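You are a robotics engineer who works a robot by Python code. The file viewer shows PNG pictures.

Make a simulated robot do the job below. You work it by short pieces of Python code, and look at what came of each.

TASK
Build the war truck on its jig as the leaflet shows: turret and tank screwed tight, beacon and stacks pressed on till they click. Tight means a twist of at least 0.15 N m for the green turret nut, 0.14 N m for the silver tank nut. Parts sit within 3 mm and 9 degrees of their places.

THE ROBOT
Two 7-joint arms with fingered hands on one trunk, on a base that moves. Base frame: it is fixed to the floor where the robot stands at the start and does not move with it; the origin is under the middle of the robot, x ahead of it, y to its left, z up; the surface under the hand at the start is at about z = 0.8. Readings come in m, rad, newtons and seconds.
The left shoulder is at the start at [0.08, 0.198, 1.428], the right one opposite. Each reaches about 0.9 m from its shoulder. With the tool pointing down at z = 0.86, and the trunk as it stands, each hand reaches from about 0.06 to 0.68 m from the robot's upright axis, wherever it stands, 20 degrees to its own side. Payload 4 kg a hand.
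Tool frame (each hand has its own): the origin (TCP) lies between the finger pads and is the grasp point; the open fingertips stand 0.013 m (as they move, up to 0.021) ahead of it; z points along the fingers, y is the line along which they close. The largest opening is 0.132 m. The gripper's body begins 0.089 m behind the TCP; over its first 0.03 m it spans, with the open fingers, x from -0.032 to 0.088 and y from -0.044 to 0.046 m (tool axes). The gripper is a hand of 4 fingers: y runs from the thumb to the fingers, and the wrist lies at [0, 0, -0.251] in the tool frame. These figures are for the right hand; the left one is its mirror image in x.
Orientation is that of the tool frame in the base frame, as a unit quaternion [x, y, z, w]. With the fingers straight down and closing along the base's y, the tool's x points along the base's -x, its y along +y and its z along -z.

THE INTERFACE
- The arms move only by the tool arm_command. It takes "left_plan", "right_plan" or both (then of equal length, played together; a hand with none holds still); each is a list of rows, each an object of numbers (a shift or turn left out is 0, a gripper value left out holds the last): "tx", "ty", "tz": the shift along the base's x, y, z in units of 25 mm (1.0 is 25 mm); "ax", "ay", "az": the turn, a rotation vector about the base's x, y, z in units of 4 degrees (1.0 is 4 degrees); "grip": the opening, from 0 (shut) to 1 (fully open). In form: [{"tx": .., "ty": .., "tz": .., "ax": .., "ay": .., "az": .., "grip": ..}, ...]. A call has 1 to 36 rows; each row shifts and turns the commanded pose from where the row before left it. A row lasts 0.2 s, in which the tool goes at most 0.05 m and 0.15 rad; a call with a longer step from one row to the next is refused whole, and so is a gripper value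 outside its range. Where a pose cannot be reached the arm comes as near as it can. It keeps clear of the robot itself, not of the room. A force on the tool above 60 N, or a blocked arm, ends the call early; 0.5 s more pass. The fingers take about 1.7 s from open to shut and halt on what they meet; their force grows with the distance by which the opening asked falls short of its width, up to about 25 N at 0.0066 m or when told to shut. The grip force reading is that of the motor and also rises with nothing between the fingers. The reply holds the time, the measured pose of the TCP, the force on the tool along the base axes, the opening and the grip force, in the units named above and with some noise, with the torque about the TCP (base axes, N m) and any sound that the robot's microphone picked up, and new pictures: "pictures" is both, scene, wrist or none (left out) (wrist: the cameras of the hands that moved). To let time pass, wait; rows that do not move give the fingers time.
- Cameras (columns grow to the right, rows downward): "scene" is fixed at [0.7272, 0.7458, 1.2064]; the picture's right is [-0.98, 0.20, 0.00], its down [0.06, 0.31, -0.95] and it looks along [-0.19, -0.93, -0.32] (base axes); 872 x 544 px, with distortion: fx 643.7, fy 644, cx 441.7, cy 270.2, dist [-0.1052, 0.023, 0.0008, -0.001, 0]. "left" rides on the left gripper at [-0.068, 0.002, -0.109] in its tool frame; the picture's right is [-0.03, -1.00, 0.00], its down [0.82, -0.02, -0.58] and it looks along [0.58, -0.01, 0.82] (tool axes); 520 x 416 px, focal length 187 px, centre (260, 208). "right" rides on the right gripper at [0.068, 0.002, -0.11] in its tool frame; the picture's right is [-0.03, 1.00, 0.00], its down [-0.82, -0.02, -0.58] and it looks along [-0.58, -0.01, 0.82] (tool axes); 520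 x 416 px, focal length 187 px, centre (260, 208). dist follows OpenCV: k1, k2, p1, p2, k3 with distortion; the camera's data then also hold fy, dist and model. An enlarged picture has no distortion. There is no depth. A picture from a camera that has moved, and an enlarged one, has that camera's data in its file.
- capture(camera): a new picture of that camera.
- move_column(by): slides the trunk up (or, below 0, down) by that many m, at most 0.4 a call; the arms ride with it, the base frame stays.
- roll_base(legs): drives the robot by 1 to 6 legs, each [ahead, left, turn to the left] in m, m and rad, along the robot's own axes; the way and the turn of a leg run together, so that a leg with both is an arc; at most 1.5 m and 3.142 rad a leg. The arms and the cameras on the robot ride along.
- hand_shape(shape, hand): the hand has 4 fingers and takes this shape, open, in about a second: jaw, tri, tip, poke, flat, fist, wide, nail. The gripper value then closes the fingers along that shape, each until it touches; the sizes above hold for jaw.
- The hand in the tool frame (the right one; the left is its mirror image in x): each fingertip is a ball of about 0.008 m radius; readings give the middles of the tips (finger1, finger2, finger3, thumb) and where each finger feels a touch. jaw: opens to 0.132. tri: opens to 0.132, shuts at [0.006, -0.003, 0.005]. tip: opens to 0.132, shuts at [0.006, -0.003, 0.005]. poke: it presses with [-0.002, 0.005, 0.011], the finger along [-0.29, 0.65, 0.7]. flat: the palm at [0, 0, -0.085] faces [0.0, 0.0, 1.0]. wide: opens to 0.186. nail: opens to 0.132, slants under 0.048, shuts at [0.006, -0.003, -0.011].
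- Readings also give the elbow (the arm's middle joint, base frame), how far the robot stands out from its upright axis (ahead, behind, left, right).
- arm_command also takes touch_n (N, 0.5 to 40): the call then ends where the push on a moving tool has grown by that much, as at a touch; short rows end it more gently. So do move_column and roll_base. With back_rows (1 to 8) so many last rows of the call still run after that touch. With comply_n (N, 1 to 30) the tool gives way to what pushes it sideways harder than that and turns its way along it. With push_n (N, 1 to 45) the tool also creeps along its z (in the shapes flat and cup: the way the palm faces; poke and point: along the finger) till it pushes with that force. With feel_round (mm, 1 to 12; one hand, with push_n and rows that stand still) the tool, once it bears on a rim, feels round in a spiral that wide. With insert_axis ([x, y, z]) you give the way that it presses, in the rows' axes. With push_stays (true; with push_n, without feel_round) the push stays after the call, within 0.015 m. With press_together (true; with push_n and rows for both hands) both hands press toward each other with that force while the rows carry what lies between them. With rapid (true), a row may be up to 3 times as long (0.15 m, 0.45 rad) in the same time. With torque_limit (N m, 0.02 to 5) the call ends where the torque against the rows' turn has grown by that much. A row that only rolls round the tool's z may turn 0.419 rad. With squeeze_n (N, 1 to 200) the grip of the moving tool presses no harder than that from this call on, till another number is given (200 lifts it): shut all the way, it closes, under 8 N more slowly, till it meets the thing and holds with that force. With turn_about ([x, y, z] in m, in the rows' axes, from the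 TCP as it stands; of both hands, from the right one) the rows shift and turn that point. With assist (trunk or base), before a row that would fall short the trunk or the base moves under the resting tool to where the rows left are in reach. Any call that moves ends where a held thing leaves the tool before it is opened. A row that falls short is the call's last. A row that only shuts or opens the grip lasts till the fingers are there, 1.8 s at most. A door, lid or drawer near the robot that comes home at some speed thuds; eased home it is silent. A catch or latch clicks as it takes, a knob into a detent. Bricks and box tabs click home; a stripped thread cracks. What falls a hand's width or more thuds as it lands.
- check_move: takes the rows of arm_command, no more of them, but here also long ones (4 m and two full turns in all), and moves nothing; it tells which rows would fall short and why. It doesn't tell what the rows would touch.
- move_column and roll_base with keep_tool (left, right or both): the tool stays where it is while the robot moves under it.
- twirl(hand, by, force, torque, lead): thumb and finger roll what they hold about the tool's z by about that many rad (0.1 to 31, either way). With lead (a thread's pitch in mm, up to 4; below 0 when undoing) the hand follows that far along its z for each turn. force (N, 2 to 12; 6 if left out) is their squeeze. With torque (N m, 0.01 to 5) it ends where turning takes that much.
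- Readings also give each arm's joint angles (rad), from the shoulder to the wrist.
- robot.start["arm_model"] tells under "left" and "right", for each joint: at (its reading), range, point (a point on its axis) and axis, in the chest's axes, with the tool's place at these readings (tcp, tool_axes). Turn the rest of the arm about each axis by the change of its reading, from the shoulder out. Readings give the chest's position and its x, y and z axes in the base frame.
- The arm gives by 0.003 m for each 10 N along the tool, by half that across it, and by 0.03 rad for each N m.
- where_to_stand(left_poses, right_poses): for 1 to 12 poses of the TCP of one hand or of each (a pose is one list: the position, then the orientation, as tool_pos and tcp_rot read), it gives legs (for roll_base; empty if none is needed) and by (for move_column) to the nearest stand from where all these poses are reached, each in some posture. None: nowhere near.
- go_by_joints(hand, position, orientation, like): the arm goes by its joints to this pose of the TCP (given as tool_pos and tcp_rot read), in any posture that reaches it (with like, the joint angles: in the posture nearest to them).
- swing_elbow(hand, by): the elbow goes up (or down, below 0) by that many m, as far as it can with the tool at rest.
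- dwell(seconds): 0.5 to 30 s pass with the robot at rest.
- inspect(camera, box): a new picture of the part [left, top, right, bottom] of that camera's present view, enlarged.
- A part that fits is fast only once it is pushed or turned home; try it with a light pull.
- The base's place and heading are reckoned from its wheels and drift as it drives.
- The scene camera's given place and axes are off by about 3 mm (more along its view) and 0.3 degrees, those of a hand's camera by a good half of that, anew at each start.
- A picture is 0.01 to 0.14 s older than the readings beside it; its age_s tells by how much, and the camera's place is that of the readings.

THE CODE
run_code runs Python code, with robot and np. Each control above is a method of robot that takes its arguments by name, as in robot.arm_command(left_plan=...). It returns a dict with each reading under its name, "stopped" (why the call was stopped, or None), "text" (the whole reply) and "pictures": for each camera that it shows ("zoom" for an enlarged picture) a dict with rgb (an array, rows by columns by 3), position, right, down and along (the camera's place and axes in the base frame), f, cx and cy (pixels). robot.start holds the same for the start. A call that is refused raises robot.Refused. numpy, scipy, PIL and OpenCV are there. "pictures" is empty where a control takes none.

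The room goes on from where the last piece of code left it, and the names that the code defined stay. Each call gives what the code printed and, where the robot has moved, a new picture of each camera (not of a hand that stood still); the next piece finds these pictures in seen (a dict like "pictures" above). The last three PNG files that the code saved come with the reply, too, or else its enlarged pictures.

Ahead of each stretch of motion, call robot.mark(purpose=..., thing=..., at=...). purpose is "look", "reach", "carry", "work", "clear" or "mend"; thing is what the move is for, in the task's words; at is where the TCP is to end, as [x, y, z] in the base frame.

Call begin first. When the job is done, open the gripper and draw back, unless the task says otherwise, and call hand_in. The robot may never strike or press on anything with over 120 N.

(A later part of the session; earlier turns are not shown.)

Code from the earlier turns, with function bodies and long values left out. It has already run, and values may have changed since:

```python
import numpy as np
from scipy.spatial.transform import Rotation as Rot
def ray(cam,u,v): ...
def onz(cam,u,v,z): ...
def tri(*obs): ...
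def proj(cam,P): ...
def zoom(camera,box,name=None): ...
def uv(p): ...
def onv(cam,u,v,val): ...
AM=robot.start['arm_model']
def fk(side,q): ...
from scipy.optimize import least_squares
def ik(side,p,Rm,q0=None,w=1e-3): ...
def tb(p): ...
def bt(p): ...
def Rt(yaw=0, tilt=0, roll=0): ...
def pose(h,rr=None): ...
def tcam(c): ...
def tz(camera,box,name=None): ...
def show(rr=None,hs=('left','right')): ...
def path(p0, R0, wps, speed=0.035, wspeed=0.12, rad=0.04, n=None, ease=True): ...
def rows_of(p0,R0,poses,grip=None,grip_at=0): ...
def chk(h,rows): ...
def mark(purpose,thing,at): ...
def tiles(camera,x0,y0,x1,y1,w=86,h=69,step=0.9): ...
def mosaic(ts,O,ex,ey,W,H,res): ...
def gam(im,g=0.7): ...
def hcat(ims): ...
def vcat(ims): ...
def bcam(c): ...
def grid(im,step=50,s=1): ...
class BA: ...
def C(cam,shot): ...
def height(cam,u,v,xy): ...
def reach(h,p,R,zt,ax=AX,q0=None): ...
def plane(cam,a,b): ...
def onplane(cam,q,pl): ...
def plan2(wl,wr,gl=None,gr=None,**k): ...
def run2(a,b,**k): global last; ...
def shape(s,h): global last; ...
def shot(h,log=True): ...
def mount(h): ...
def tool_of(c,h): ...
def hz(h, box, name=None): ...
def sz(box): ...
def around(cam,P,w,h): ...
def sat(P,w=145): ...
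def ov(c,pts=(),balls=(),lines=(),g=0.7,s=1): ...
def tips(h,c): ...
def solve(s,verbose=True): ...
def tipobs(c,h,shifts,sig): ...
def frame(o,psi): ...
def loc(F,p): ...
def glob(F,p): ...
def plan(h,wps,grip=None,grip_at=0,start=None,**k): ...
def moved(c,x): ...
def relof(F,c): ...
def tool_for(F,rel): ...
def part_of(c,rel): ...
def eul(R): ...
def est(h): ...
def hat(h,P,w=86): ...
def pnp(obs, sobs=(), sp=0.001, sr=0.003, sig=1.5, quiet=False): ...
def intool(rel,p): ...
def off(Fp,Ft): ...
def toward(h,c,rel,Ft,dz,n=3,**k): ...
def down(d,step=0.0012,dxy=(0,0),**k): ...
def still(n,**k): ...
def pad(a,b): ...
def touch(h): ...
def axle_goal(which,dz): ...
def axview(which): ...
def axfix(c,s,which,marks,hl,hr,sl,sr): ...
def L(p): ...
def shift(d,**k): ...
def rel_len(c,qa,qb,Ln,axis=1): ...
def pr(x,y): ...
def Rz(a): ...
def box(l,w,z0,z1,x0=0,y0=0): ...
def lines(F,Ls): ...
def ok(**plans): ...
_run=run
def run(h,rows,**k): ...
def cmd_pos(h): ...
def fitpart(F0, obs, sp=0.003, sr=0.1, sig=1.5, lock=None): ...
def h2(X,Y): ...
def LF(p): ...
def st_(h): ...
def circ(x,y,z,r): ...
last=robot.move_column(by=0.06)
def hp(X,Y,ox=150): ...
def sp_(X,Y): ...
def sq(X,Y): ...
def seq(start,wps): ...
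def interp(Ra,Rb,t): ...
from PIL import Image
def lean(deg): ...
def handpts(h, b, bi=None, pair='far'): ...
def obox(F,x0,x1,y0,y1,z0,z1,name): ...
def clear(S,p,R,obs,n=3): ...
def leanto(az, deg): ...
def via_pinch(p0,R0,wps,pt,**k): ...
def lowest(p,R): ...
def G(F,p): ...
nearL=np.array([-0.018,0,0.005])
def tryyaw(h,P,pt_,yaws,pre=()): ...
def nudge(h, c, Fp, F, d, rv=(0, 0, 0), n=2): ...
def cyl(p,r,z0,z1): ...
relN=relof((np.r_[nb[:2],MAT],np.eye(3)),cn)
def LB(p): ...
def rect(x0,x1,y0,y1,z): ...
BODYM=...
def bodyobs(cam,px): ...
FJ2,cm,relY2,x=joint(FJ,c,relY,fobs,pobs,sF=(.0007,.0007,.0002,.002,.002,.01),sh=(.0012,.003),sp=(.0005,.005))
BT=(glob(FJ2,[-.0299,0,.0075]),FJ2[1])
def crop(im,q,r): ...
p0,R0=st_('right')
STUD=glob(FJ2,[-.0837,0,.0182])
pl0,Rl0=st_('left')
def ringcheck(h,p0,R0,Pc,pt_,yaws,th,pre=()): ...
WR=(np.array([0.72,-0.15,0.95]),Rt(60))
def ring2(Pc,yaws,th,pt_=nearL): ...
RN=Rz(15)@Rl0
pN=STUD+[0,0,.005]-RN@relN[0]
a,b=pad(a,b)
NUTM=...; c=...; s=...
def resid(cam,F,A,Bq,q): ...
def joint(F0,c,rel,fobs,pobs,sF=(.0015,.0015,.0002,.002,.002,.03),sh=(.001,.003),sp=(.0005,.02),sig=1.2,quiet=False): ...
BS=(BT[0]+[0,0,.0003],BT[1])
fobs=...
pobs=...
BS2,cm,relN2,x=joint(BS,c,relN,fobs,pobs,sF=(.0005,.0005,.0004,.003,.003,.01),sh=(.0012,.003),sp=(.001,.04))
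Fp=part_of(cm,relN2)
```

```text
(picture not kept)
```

```python
relN=relN2
run('left',nudge('left',cm,Fp,FJ2,[.0005,-.0030,-.0020],(1.1,-1.4,-8),3)+still(1))
def nutlook(h='left',w=110):
    global c,s,cm,Fp
    c=hat(h,STUD+[0,0,.018],w);cm=moved(c,x);Fp=part_of(cm,relN);s=sat(STUD+[0,0,.015],70)
    hcat([ov(cm,s=2,g=0.55,lines=lines(Fp,NUTM)+lines(BS2,BODYM[:1]),pts=[G(BS2,p) for p in[(-32,15,12.7),(-32,-15,12.7),(-81.5,0,17.6)]]),ov(s,s=2,g=0.55,lines=lines(Fp,NUTM)).crop((450,0,1300,1090))]).save('a.png')
    print('nut bottom',(loc(FJ2,Fp[0])*1000).round(2),'axis',np.degrees(FJ2[1].T@Fp[1][:,2])[:2].round(2),cmd_pos(h),c['tp'])
nutlook()
```

```text
t 265.2 stopped: None
left [0.5863 0.1065 0.9001] yaw,pitch,roll [-67.6  -1.2  -1.6] F [-0.4  0.1 -0.7] M [0.02 0.02 0.02] w 0.0138 gf 4.4 q [-0.35 -0.16  0.55  1.64  2.03  2.68  2.76]
["left joints allow a turn about the tool's z of: [6.109, -0.349]"]
nut bottom [-83.49   0.41  20.86] axis [-0.18 -0.68] [0.5856 0.106  0.8995] [0.5871 0.1067 0.9003]
at 265 s; pictures: scene, left, a.png
```

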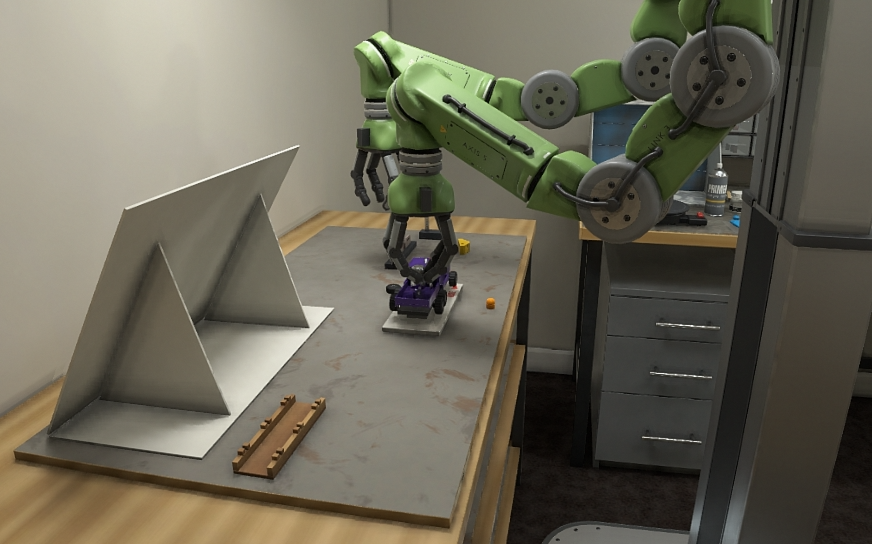

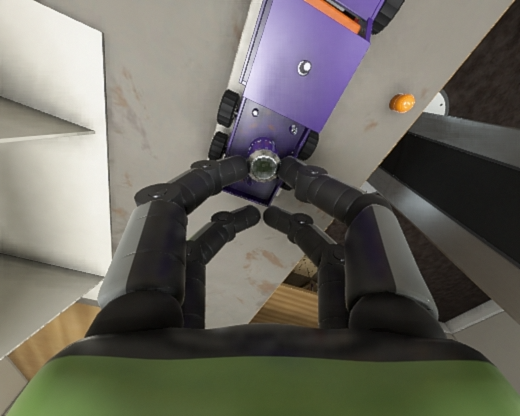

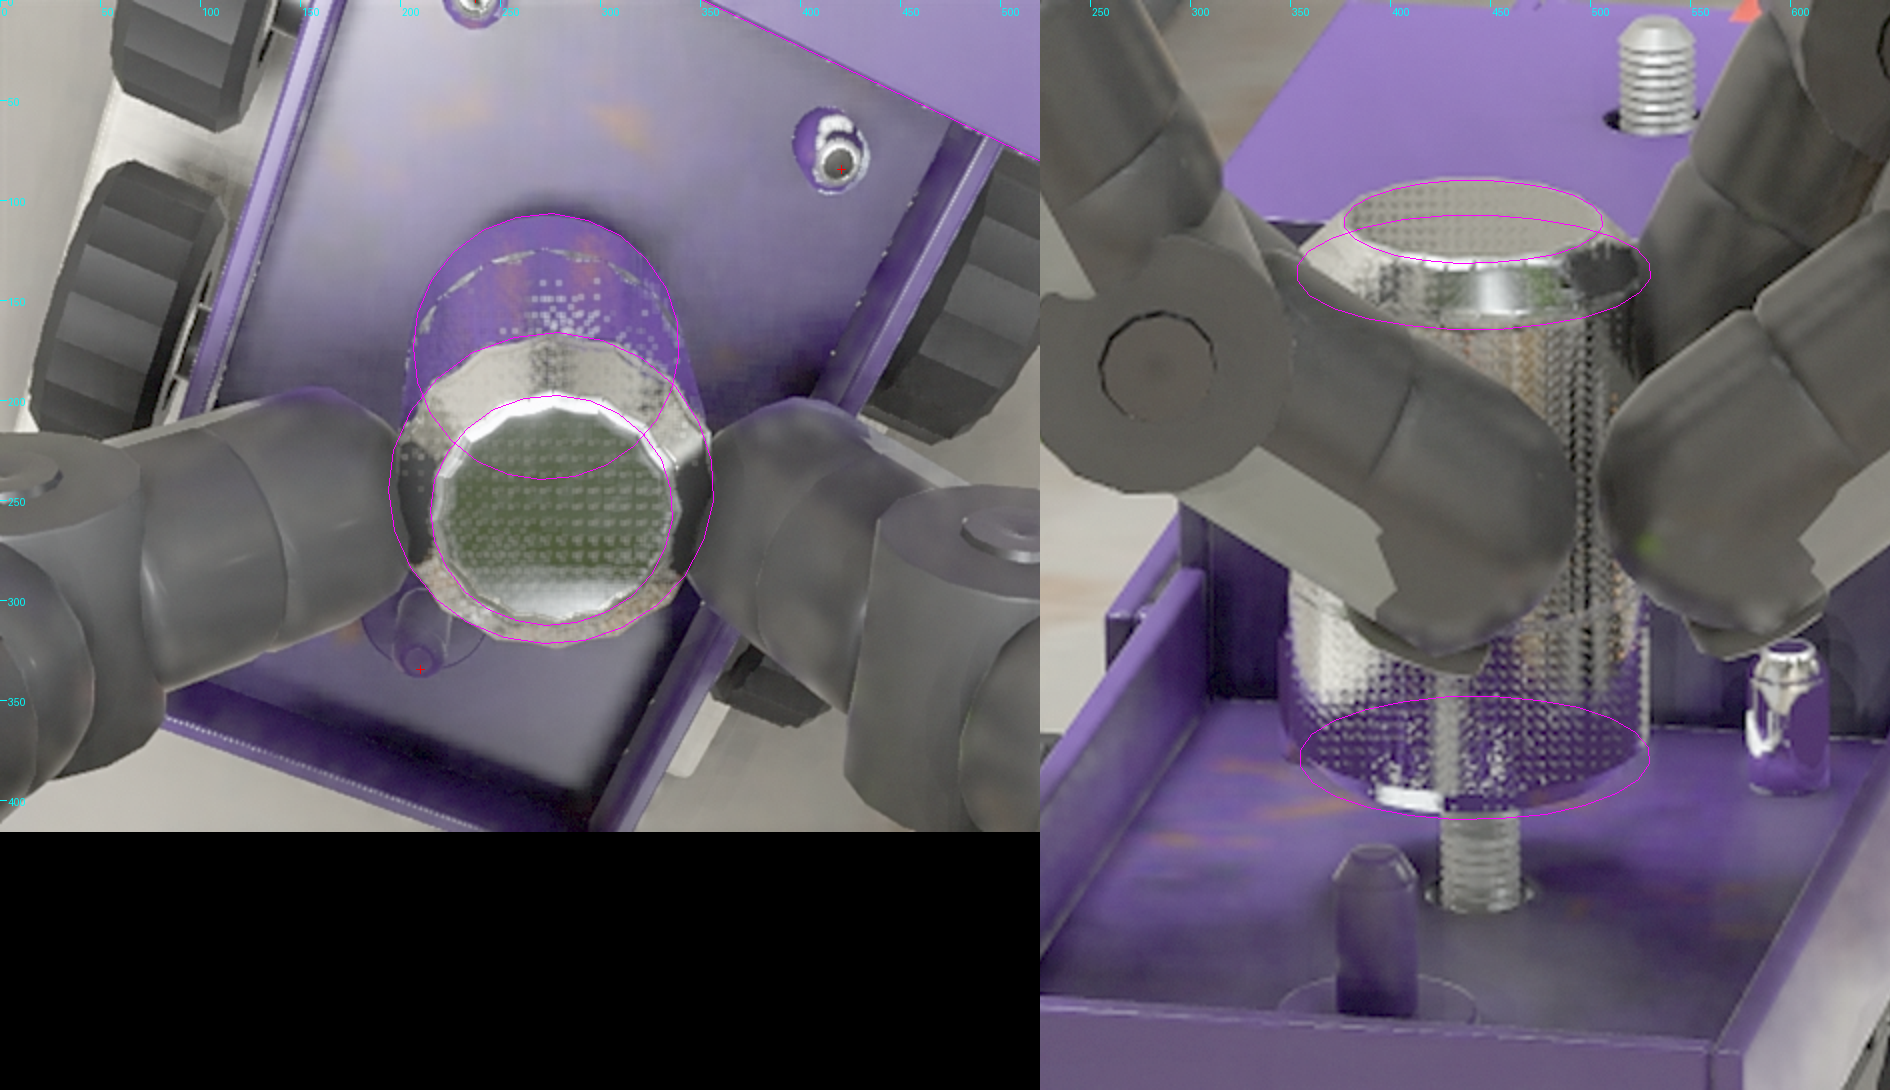

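```python
z0=cmd_pos('left')[2]
run('left',[shift(FJ2[1]@np.array([0,-.0007,0]))]+still(1)+down(.0064,.0008),touch_n=2.0);touch('left');print('sank',z0-cmd_pos('left')[2])
nutlook()
```

```text
t 267.9 stopped: stopped in row 10 (left hand): the force on the tool changed by as much as was asked; the commanded pose now lies on the row's line, as far along as the tool got
left [0.586  0.1081 0.895 ] yaw,pitch,roll [-67.3  -1.1  -1.6] F [ 1.3 -1.6 -0.3] M [ 0.03 -0.03  0.01] w 0.0134 gf 5.1 q [-0.35 -0.16  0.52  1.66  2.05  2.66  2.78]
["left joints allow a turn about the tool's z of: [6.109, -0.349]", "stopped in row 10 (left hand): the force on the tool changed by as much as was asked; the commanded pose now lies on the row's line, as far along as the tool got"]
[[-0.0181, 0.0171, 0.0064], [0.0178, 0.0081, 0.0034], [0.0178, -0.008, 0.0034], [-0.0203, -0.0164, 0.0052]] ['left_touch: [[-0.0195, 0.0112, 0.0064], -, -, [-0.0196, -0.0098, 0.0051]]']
sank 0.004602428326479835
nut bottom [-85.15  -0.67  15.26] axis [-0.12 -0.63] [0.5848 0.1069 0.8949] [0.5859 0.1083 0.8947]
at 268 s; pictures: scene, left, a.png
```

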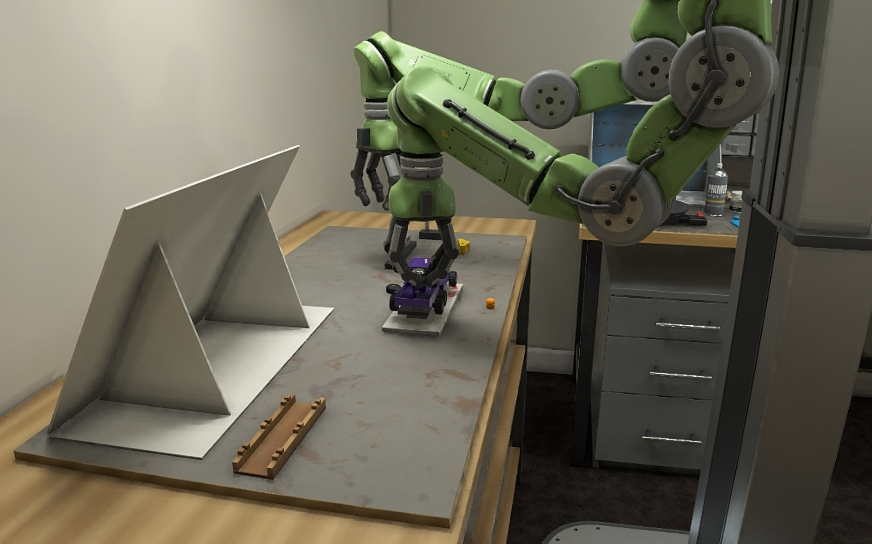

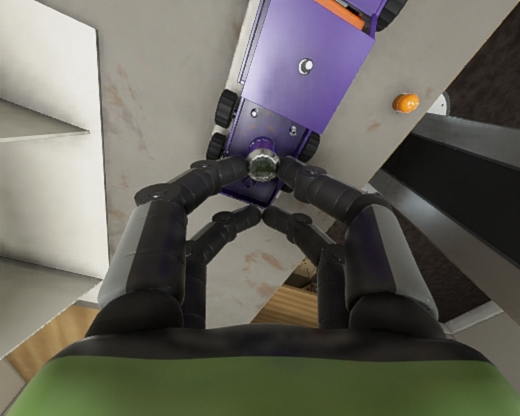

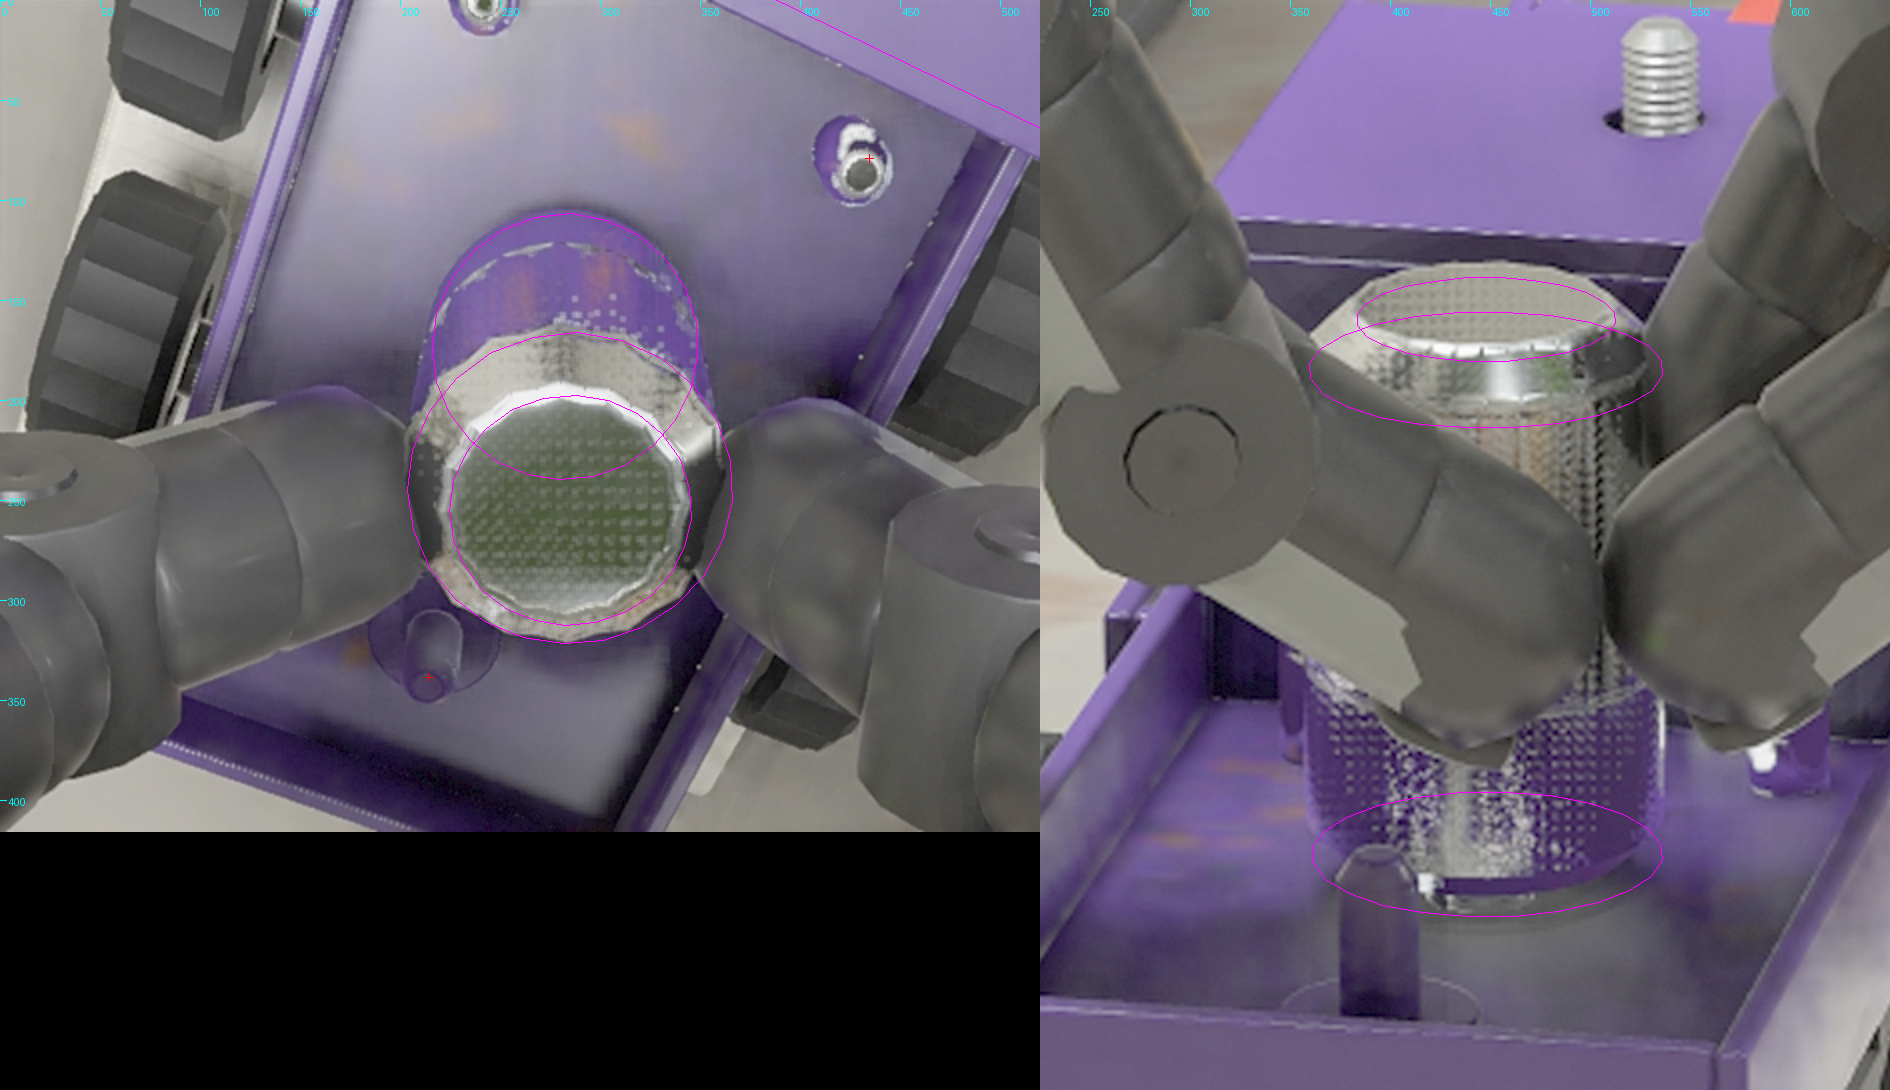

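```python
def ztorque(h,piv):
    F=bt(last[h+'_wrist_force']);M=bt(last[h+'_moment']);r=pose(h)[0]-piv
    return M[2]+np.cross(r,F)[2]
def spin(deg,step,dz=0,first=None,**k):
    n=int(np.ceil(abs(deg)/step-1e-6));w=np.ones(n)
    if n>=5: w[0]=w[-1]=0.5;n2=int(np.ceil(abs(deg)/step-1e-6))+1;w=np.ones(n2);w[0]=w[-1]=0.5
    w=w/w.sum();return [dict(az=float(deg*a/4),tz=float(dz*a/0.025),**k) for a in w]
def ta(v): return [float(a) for a in tb(v)]
off_=c['tR']@(relN[0]+[-.0003,0,-.02])
mark('work','tank nut',c['tp'])
run('left',[shift([.0005,-.0007,-.0007])]+spin(-70,8,dz=-.0004)+still(2),turn_about=ta(off_));touch('left')
print('torque',ztorque('left',STUD))
nutlook()
```

```text
t 270.6 stopped: None
left [0.6091 0.1008 0.8947] yaw,pitch,roll [-137.7    1.3   -1.5] F [2.6 2.7 2.3] M [-0.02 -0.01  0.02] w 0.0141 gf 10.3 q [-0.34 -0.14  0.71  1.39  2.14  2.57  1.62]
["left joints allow a turn about the tool's z of: [4.887, -1.571]"]
[[-0.0174, 0.0161, 0.0048], [0.0183, 0.0059, 0.0016], [0.0181, -0.0056, 0.001], [-0.0184, -0.0144, 0.0042]] ['left_touch: [[-0.02, 0.0111, 0.0057], -, -, [-0.0189, -0.0101, 0.0049]]']
torque 0.020265712489192306
nut bottom [-83.12  -0.2   14.27] axis [-0.73 -0.02] [0.6083 0.1005 0.8933] [0.61   0.1009 0.8937]
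at 271 s; pictures: scene, left, a.png
```

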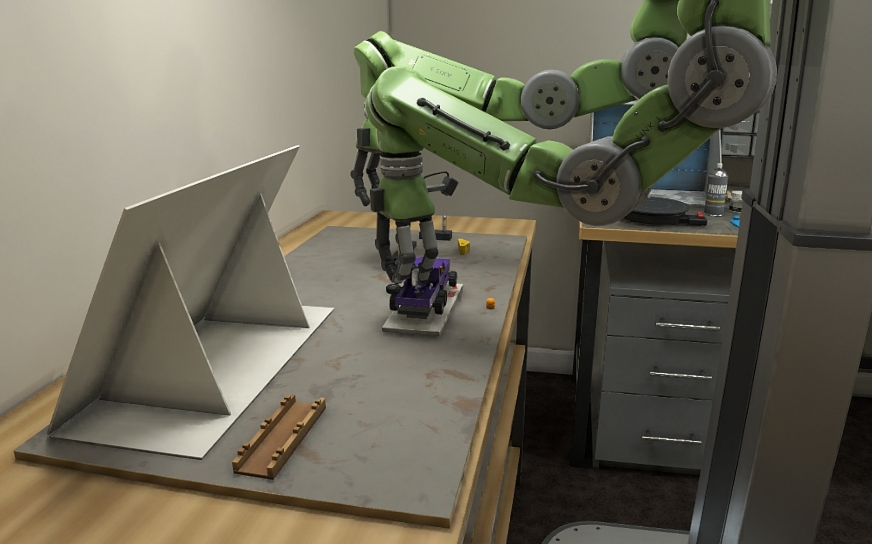

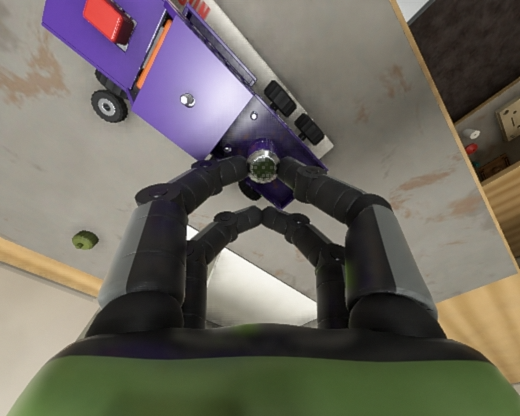

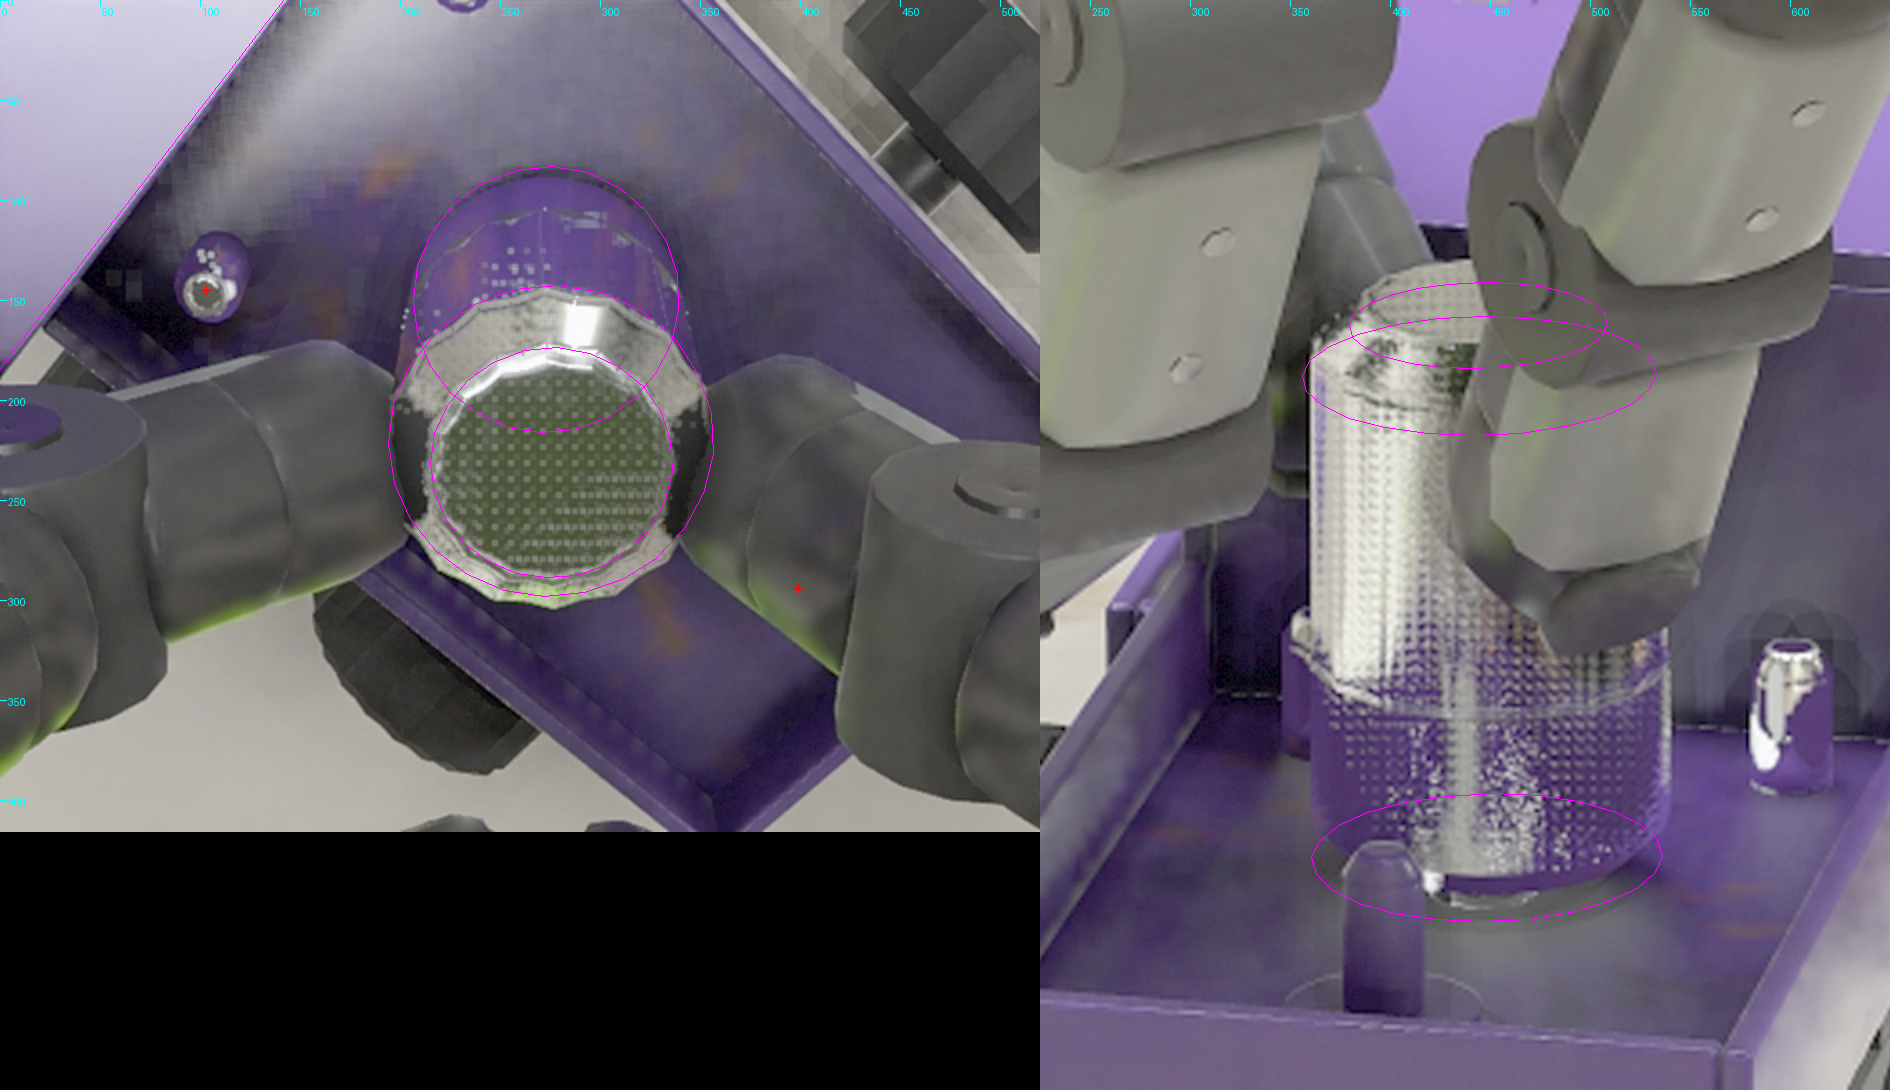

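```python
def handpts(h,b,bi=None,pair='near',zi=0.005):
    sx=1 if h=='right' else -1;S=[]
    for side in('near','far'):
        x=0.018*sx*(1 if side=='near' else -1);idle=(side!=pair and bi is not None);bb=bi if idle else b;zz=zi if idle else 0.005
        for sy in(1,-1):
            J=[(np.array([x,sy*bb,zz]),0.008),(np.array([x,sy*(bb+0.017),zz-0.011]),0.0088),(np.array([x,sy*(bb+0.029),-0.034]),0.010),(np.array([x,sy*0.034,-0.089]),0.011)]
            for (p,r),(q,r2) in zip(J[:-1],J[1:]):
                for t in np.linspace(0,1,7): S.append((p+(q-p)*t,r+(r2-r)*t))
            for dx in(-.003,.003):
                for dy,dz in((0.001,0.008),(0.006,0.006)): S.append((np.array([x+dx,sy*(bb+dy),zz+dz]),0.0015))
    for x in np.linspace(-0.027,0.083,8):
        for y in np.linspace(-0.041,0.041,7):
            for z in(-0.094,-0.114): S.append((np.array([x*sx,y,z]),0.005))
    for z in np.linspace(-0.13,-0.3,8): S.append((np.array([0,0,z]),0.04))
    return S
CAB=[obox(BS2,-.0238,.0208,-.025,.025,0,.0366,'roof'),obox(FJ2,-.0324,-.0278,-.0023,.0023,0,.0504,'post'),obox(BS2,-.1,.0766,-.0255,.0255,0,.0125,'bed'),obox(BS2,-.084,-.079,-.0025,.0025,0,.018,'sparepeg')]
Pc=glob(FJ2,[-.0837,0,.0470])
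pl0,Rl0=st_('left')
for th in(11,13,15):
    ys=np.arange(295,-41,-15);Rs=[Rz(y)@Rt(0,-th) for y in ys]
    t=robot.check_move(left_plan=rows_of(pl0,Rl0,[(Pc+[0,0,.01]-Rs[2]@nearL,Rs[2])]+[(Pc-R@nearL,R) for R in Rs]))['text'].split('\n')[0][:230]
    print(th,t,min(clear(handpts('left',.0165,.007),Pc-R@nearL,R,CAB,1)[0] for R in Rs))
    q=np.array(last['left_joint angles']);out=[]
    for y,R in zip(ys,Rs):
        q,e,_=reach('left',Pc-R@nearL,R,1.35,q0=q);out.append((int(y),round(q[3],2),round(q[4],2),round(q[5],2),round(q[6],2),round(e,4)))
    print([tuple(float(a) for a in o) for o in out[::3]])
print([tuple(np.round(r,2)) for r in AM['left']['range']])
Image.new('RGB',(8,8)).save('a.png')
```

```text
11 every row is in reach (np.float64(-0.9), 'roof', [15.0, -8.0, 13.0])
[(295.0, 1.19, 1.74, 2.83, 2.71, 0.0), (250.0, 1.28, 1.92, 2.54, 2.19, 0.0), (205.0, 1.36, 2.15, 2.3, 1.59, 0.0), (160.0, 1.36, 2.37, 2.17, 0.87, 0.0), (115.0, 1.25, 2.51, 2.19, 0.05, 0.0), (70.0, 1.02, 2.49, 2.31, -0.82, 0.0), (25.0, 0.72, 2.39, 2.38, -1.65, 0.0), (-20.0, 0.49, 2.29, 2.33, -2.38, 0.0)]
13 every row is in reach (np.float64(0.2), 'roof', [15.0, -8.0, 13.0])
[(295.0, 1.11, 1.72, 2.83, 2.72, 0.0), (250.0, 1.23, 1.9, 2.52, 2.22, 0.0), (205.0, 1.34, 2.16, 2.24, 1.64, 0.0), (160.0, 1.37, 2.41, 2.1, 0.92, 0.0), (115.0, 1.24, 2.57, 2.14, 0.07, 0.0), (70.0, 0.98, 2.54, 2.29, -0.82, 0.0), (25.0, 0.65, 2.41, 2.38, -1.66, 0.0), (-20.0, 0.39, 2.28, 2.34, -2.39, 0.0)]
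15 every row is in reach (np.float64(0.5), 'roof', [-18.0, -25.0, -0.0])
[(295.0, 1.03, 1.69, 2.83, 2.73, 0.0), (250.0, 1.18, 1.89, 2.49, 2.25, 0.0), (205.0, 1.32, 2.16, 2.19, 1.69, 0.0), (160.0, 1.38, 2.45, 2.03, 0.95, 0.0), (115.0, 1.25, 2.62, 2.1, 0.08, 0.0), (70.0, 0.96, 2.58, 2.28, -0.83, 0.0), (25.0, 0.6, 2.42, 2.4, -1.68, 0.0), (-20.0, 0.32, 2.27, 2.36, -2.4, 0.0)]
[(np.float64(-1.87), np.float64(1.87)), (np.float64(-1.15), np.float64(2.16)), (np.float64(-0.45), np.float64(1.66)), (np.float64(0.03), np.float64(2.57)), (np.float64(-2.86), np.float64(2.86)), (np.float64(-2.86), np.float64(2.86)), (np.float64(-3.0), np.float64(3.0))]
at 271 s; pictures: scene, a.png
```

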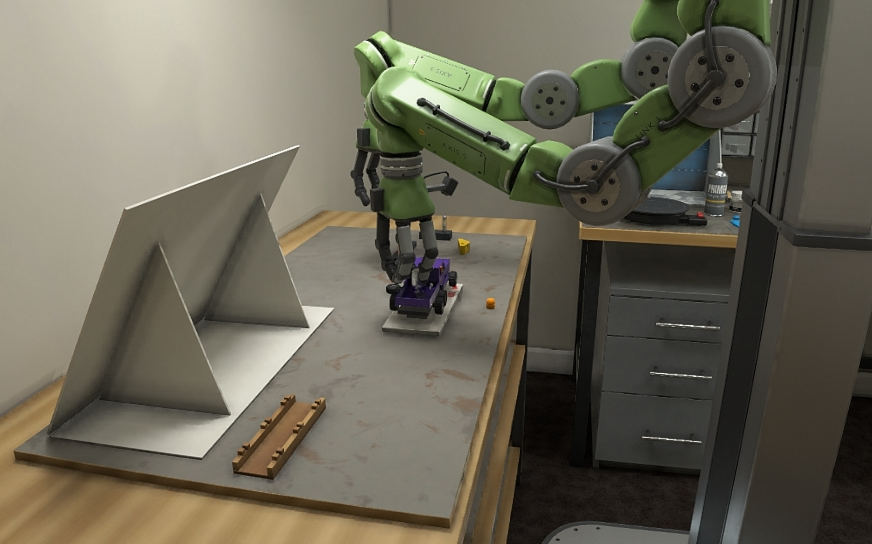

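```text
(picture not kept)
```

```python
BIAS=np.array([0.0018,-0.0001,-0.0005])
def RL(y,th=15): return Rz(y)@Rt(0,-th)
Pc=glob(FJ2,[-.0837,0,.0485])-BIAS
p0,R0=cmd_pos('left'),c['tR'];pp=p0+R0@nearL
poses=via_pinch(p0,R0,[(Pc+[0,0,.002],RL(240,5)),(Pc,RL(275))],nearL,speed=0.004,wspeed=0.13,rad=0.002)
mark('work','tank nut',poses[-1][0])
run('left',[dict(grip=0.195)]+rows_of(p0,R0,poses,grip=0.225,grip_at=1)+still(1));touch('left')
def nutlook2(z=.0162):
    global c,s,Fp
    c=hat('left',STUD+[0,0,.024],110);Fp=(glob(FJ2,[-.0837,0,z]),FJ2[1]);s=sat(STUD+[0,0,.015],70)
    hcat([ov(c,s=2,g=0.55,lines=lines(Fp,NUTM),balls=[(t,.008) for t in tips('left',c)]),ov(s,s=2,g=0.55,lines=lines(Fp,NUTM),balls=[(t,.008) for t in tips('left',c)]).crop((450,0,1300,1090))]).save('a.png')
    print('pinch',(loc(FJ2,c['tp']+c['tR']@nearL)*1000).round(1),'cmd',(loc(FJ2,cmd_pos('left')+c['tR']@nearL)*1000).round(1))
nutlook2()
```

```text
t 275.0 stopped: None
left [0.5926 0.1051 0.9056] yaw,pitch,roll [-85.1   1.3  15.2] F [ 0.4  0.5 -0.6] M [ 0.01 -0.05 -0.01] w 0.0291 gf 0.0 q [-0.51 -0.12  0.77  1.29  1.57  2.88  2.32]
["left joints allow a turn about the tool's z of: [5.934, -0.524]"]
[[-0.0175, 0.0226, 0.0049], [0.0174, 0.0217, 0.0051], [0.0179, -0.0231, 0.0048], [-0.0182, -0.0233, 0.0049]] []
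pinch [-86.2  -1.2  49.8] cmd [-84.   -1.5  49.4]
at 275 s; pictures: scene, left, a.png
```

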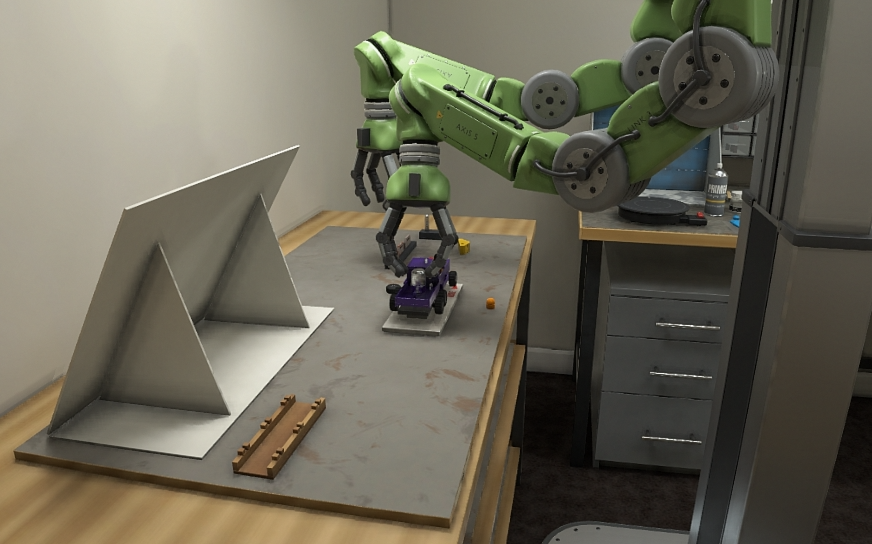

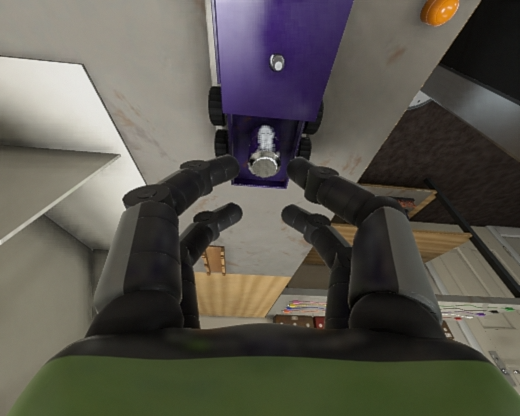

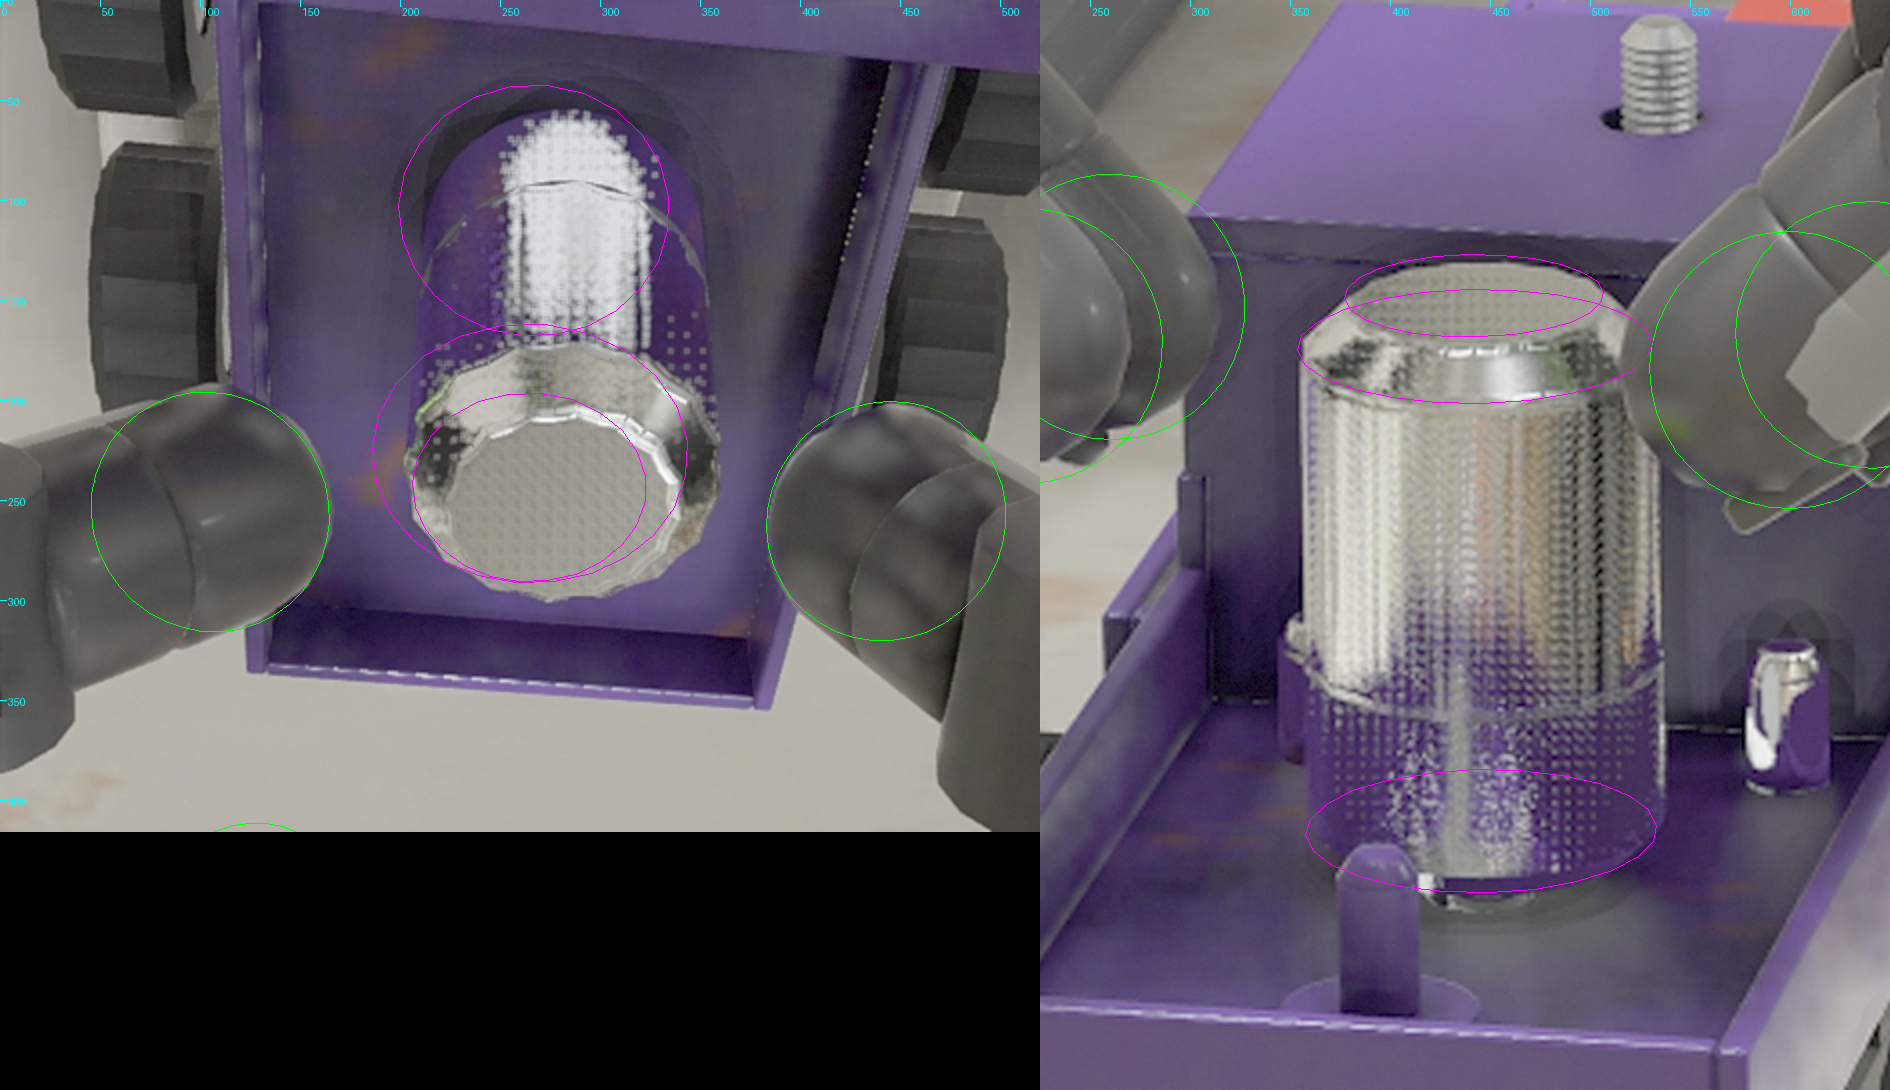

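```python
run('left',[shift([-.0002,-.0004,-.0013]),dict(grip=0.0)],squeeze_n=8);touch('left')
R0=pose('left')[1];offv=R0@(nearL+[0,0,0]);print(ta(offv))
rows=spin(-297,8.5,dz=-.0006);print(len(rows))
print(robot.check_move(left_plan=rows,turn_about=ta(offv))['text'][:100])
```

```text
t 276.3 stopped: None
left [0.594  0.1033 0.904 ] yaw,pitch,roll [-85.1   1.3  15.2] F [-0.3 -0.3 -1. ] M [ 0.01  0.   -0.03] w 0.0152 gf 0.1 q [-0.51 -0.12  0.75  1.29  1.58  2.88  2.32]
["left joints allow a turn about the tool's z of: [5.934, -0.524]"]
[[-0.018, 0.0167, 0.005], [0.0177, 0.0102, 0.005], [0.0181, -0.01, 0.0047], [-0.0179, -0.0194, 0.0045]] ['left_touch: [[-0.0196, 0.0101, 0.0062], -, -, [-0.0192, -0.0133, 0.0064]]']
[-0.004864857295465504, -0.015301296913853147, -0.009550051112369192]
36
every row is in reach
left fingertips at the last pose, as now bent (base frame): [[0.594, -0.137, 0
at 276 s; pictures: scene, left
```

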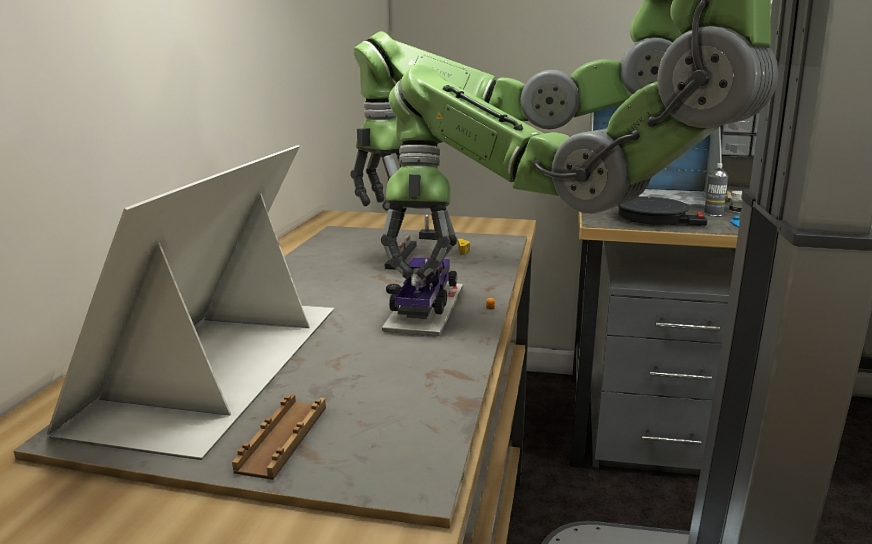

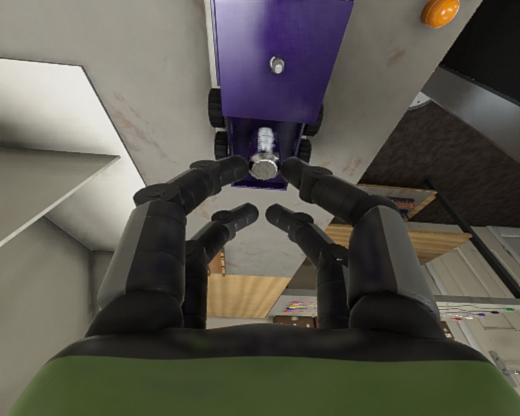

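```python
_run('left',rows,turn_about=ta(offv),torque_limit=0.25,touch_n=10);touch('left');print('torque',ztorque('left',STUD))
nutlook2()
```

```text
t 283.8 stopped: None
left [0.5799 0.0931 0.9043] yaw,pitch,roll [-22.6  14.3   6. ] F [1.5 1.6 2. ] M [-0.02 -0.09  0.02] w 0.0108 gf 5.1 q [-0.4  -0.26  1.4   0.52  2.16  2.49 -2.53]
["left joints allow a turn about the tool's z of: [0.524, -5.76]"]
[[-0.0176, 0.015, 0.0046], [0.0182, 0.0051, 0.0047], [0.018, -0.0057, 0.005], [-0.0186, -0.0175, 0.0049]] ['left_touch: [[-0.0194, 0.0105, 0.008], -, -, [-0.0188, -0.0115, 0.0077]]']
torque -0.01442314973280465
pinch [-84.   -1.6  49.3] cmd [-83.5  -1.7  47.9]
at 284 s; pictures: scene, left, a.png
```

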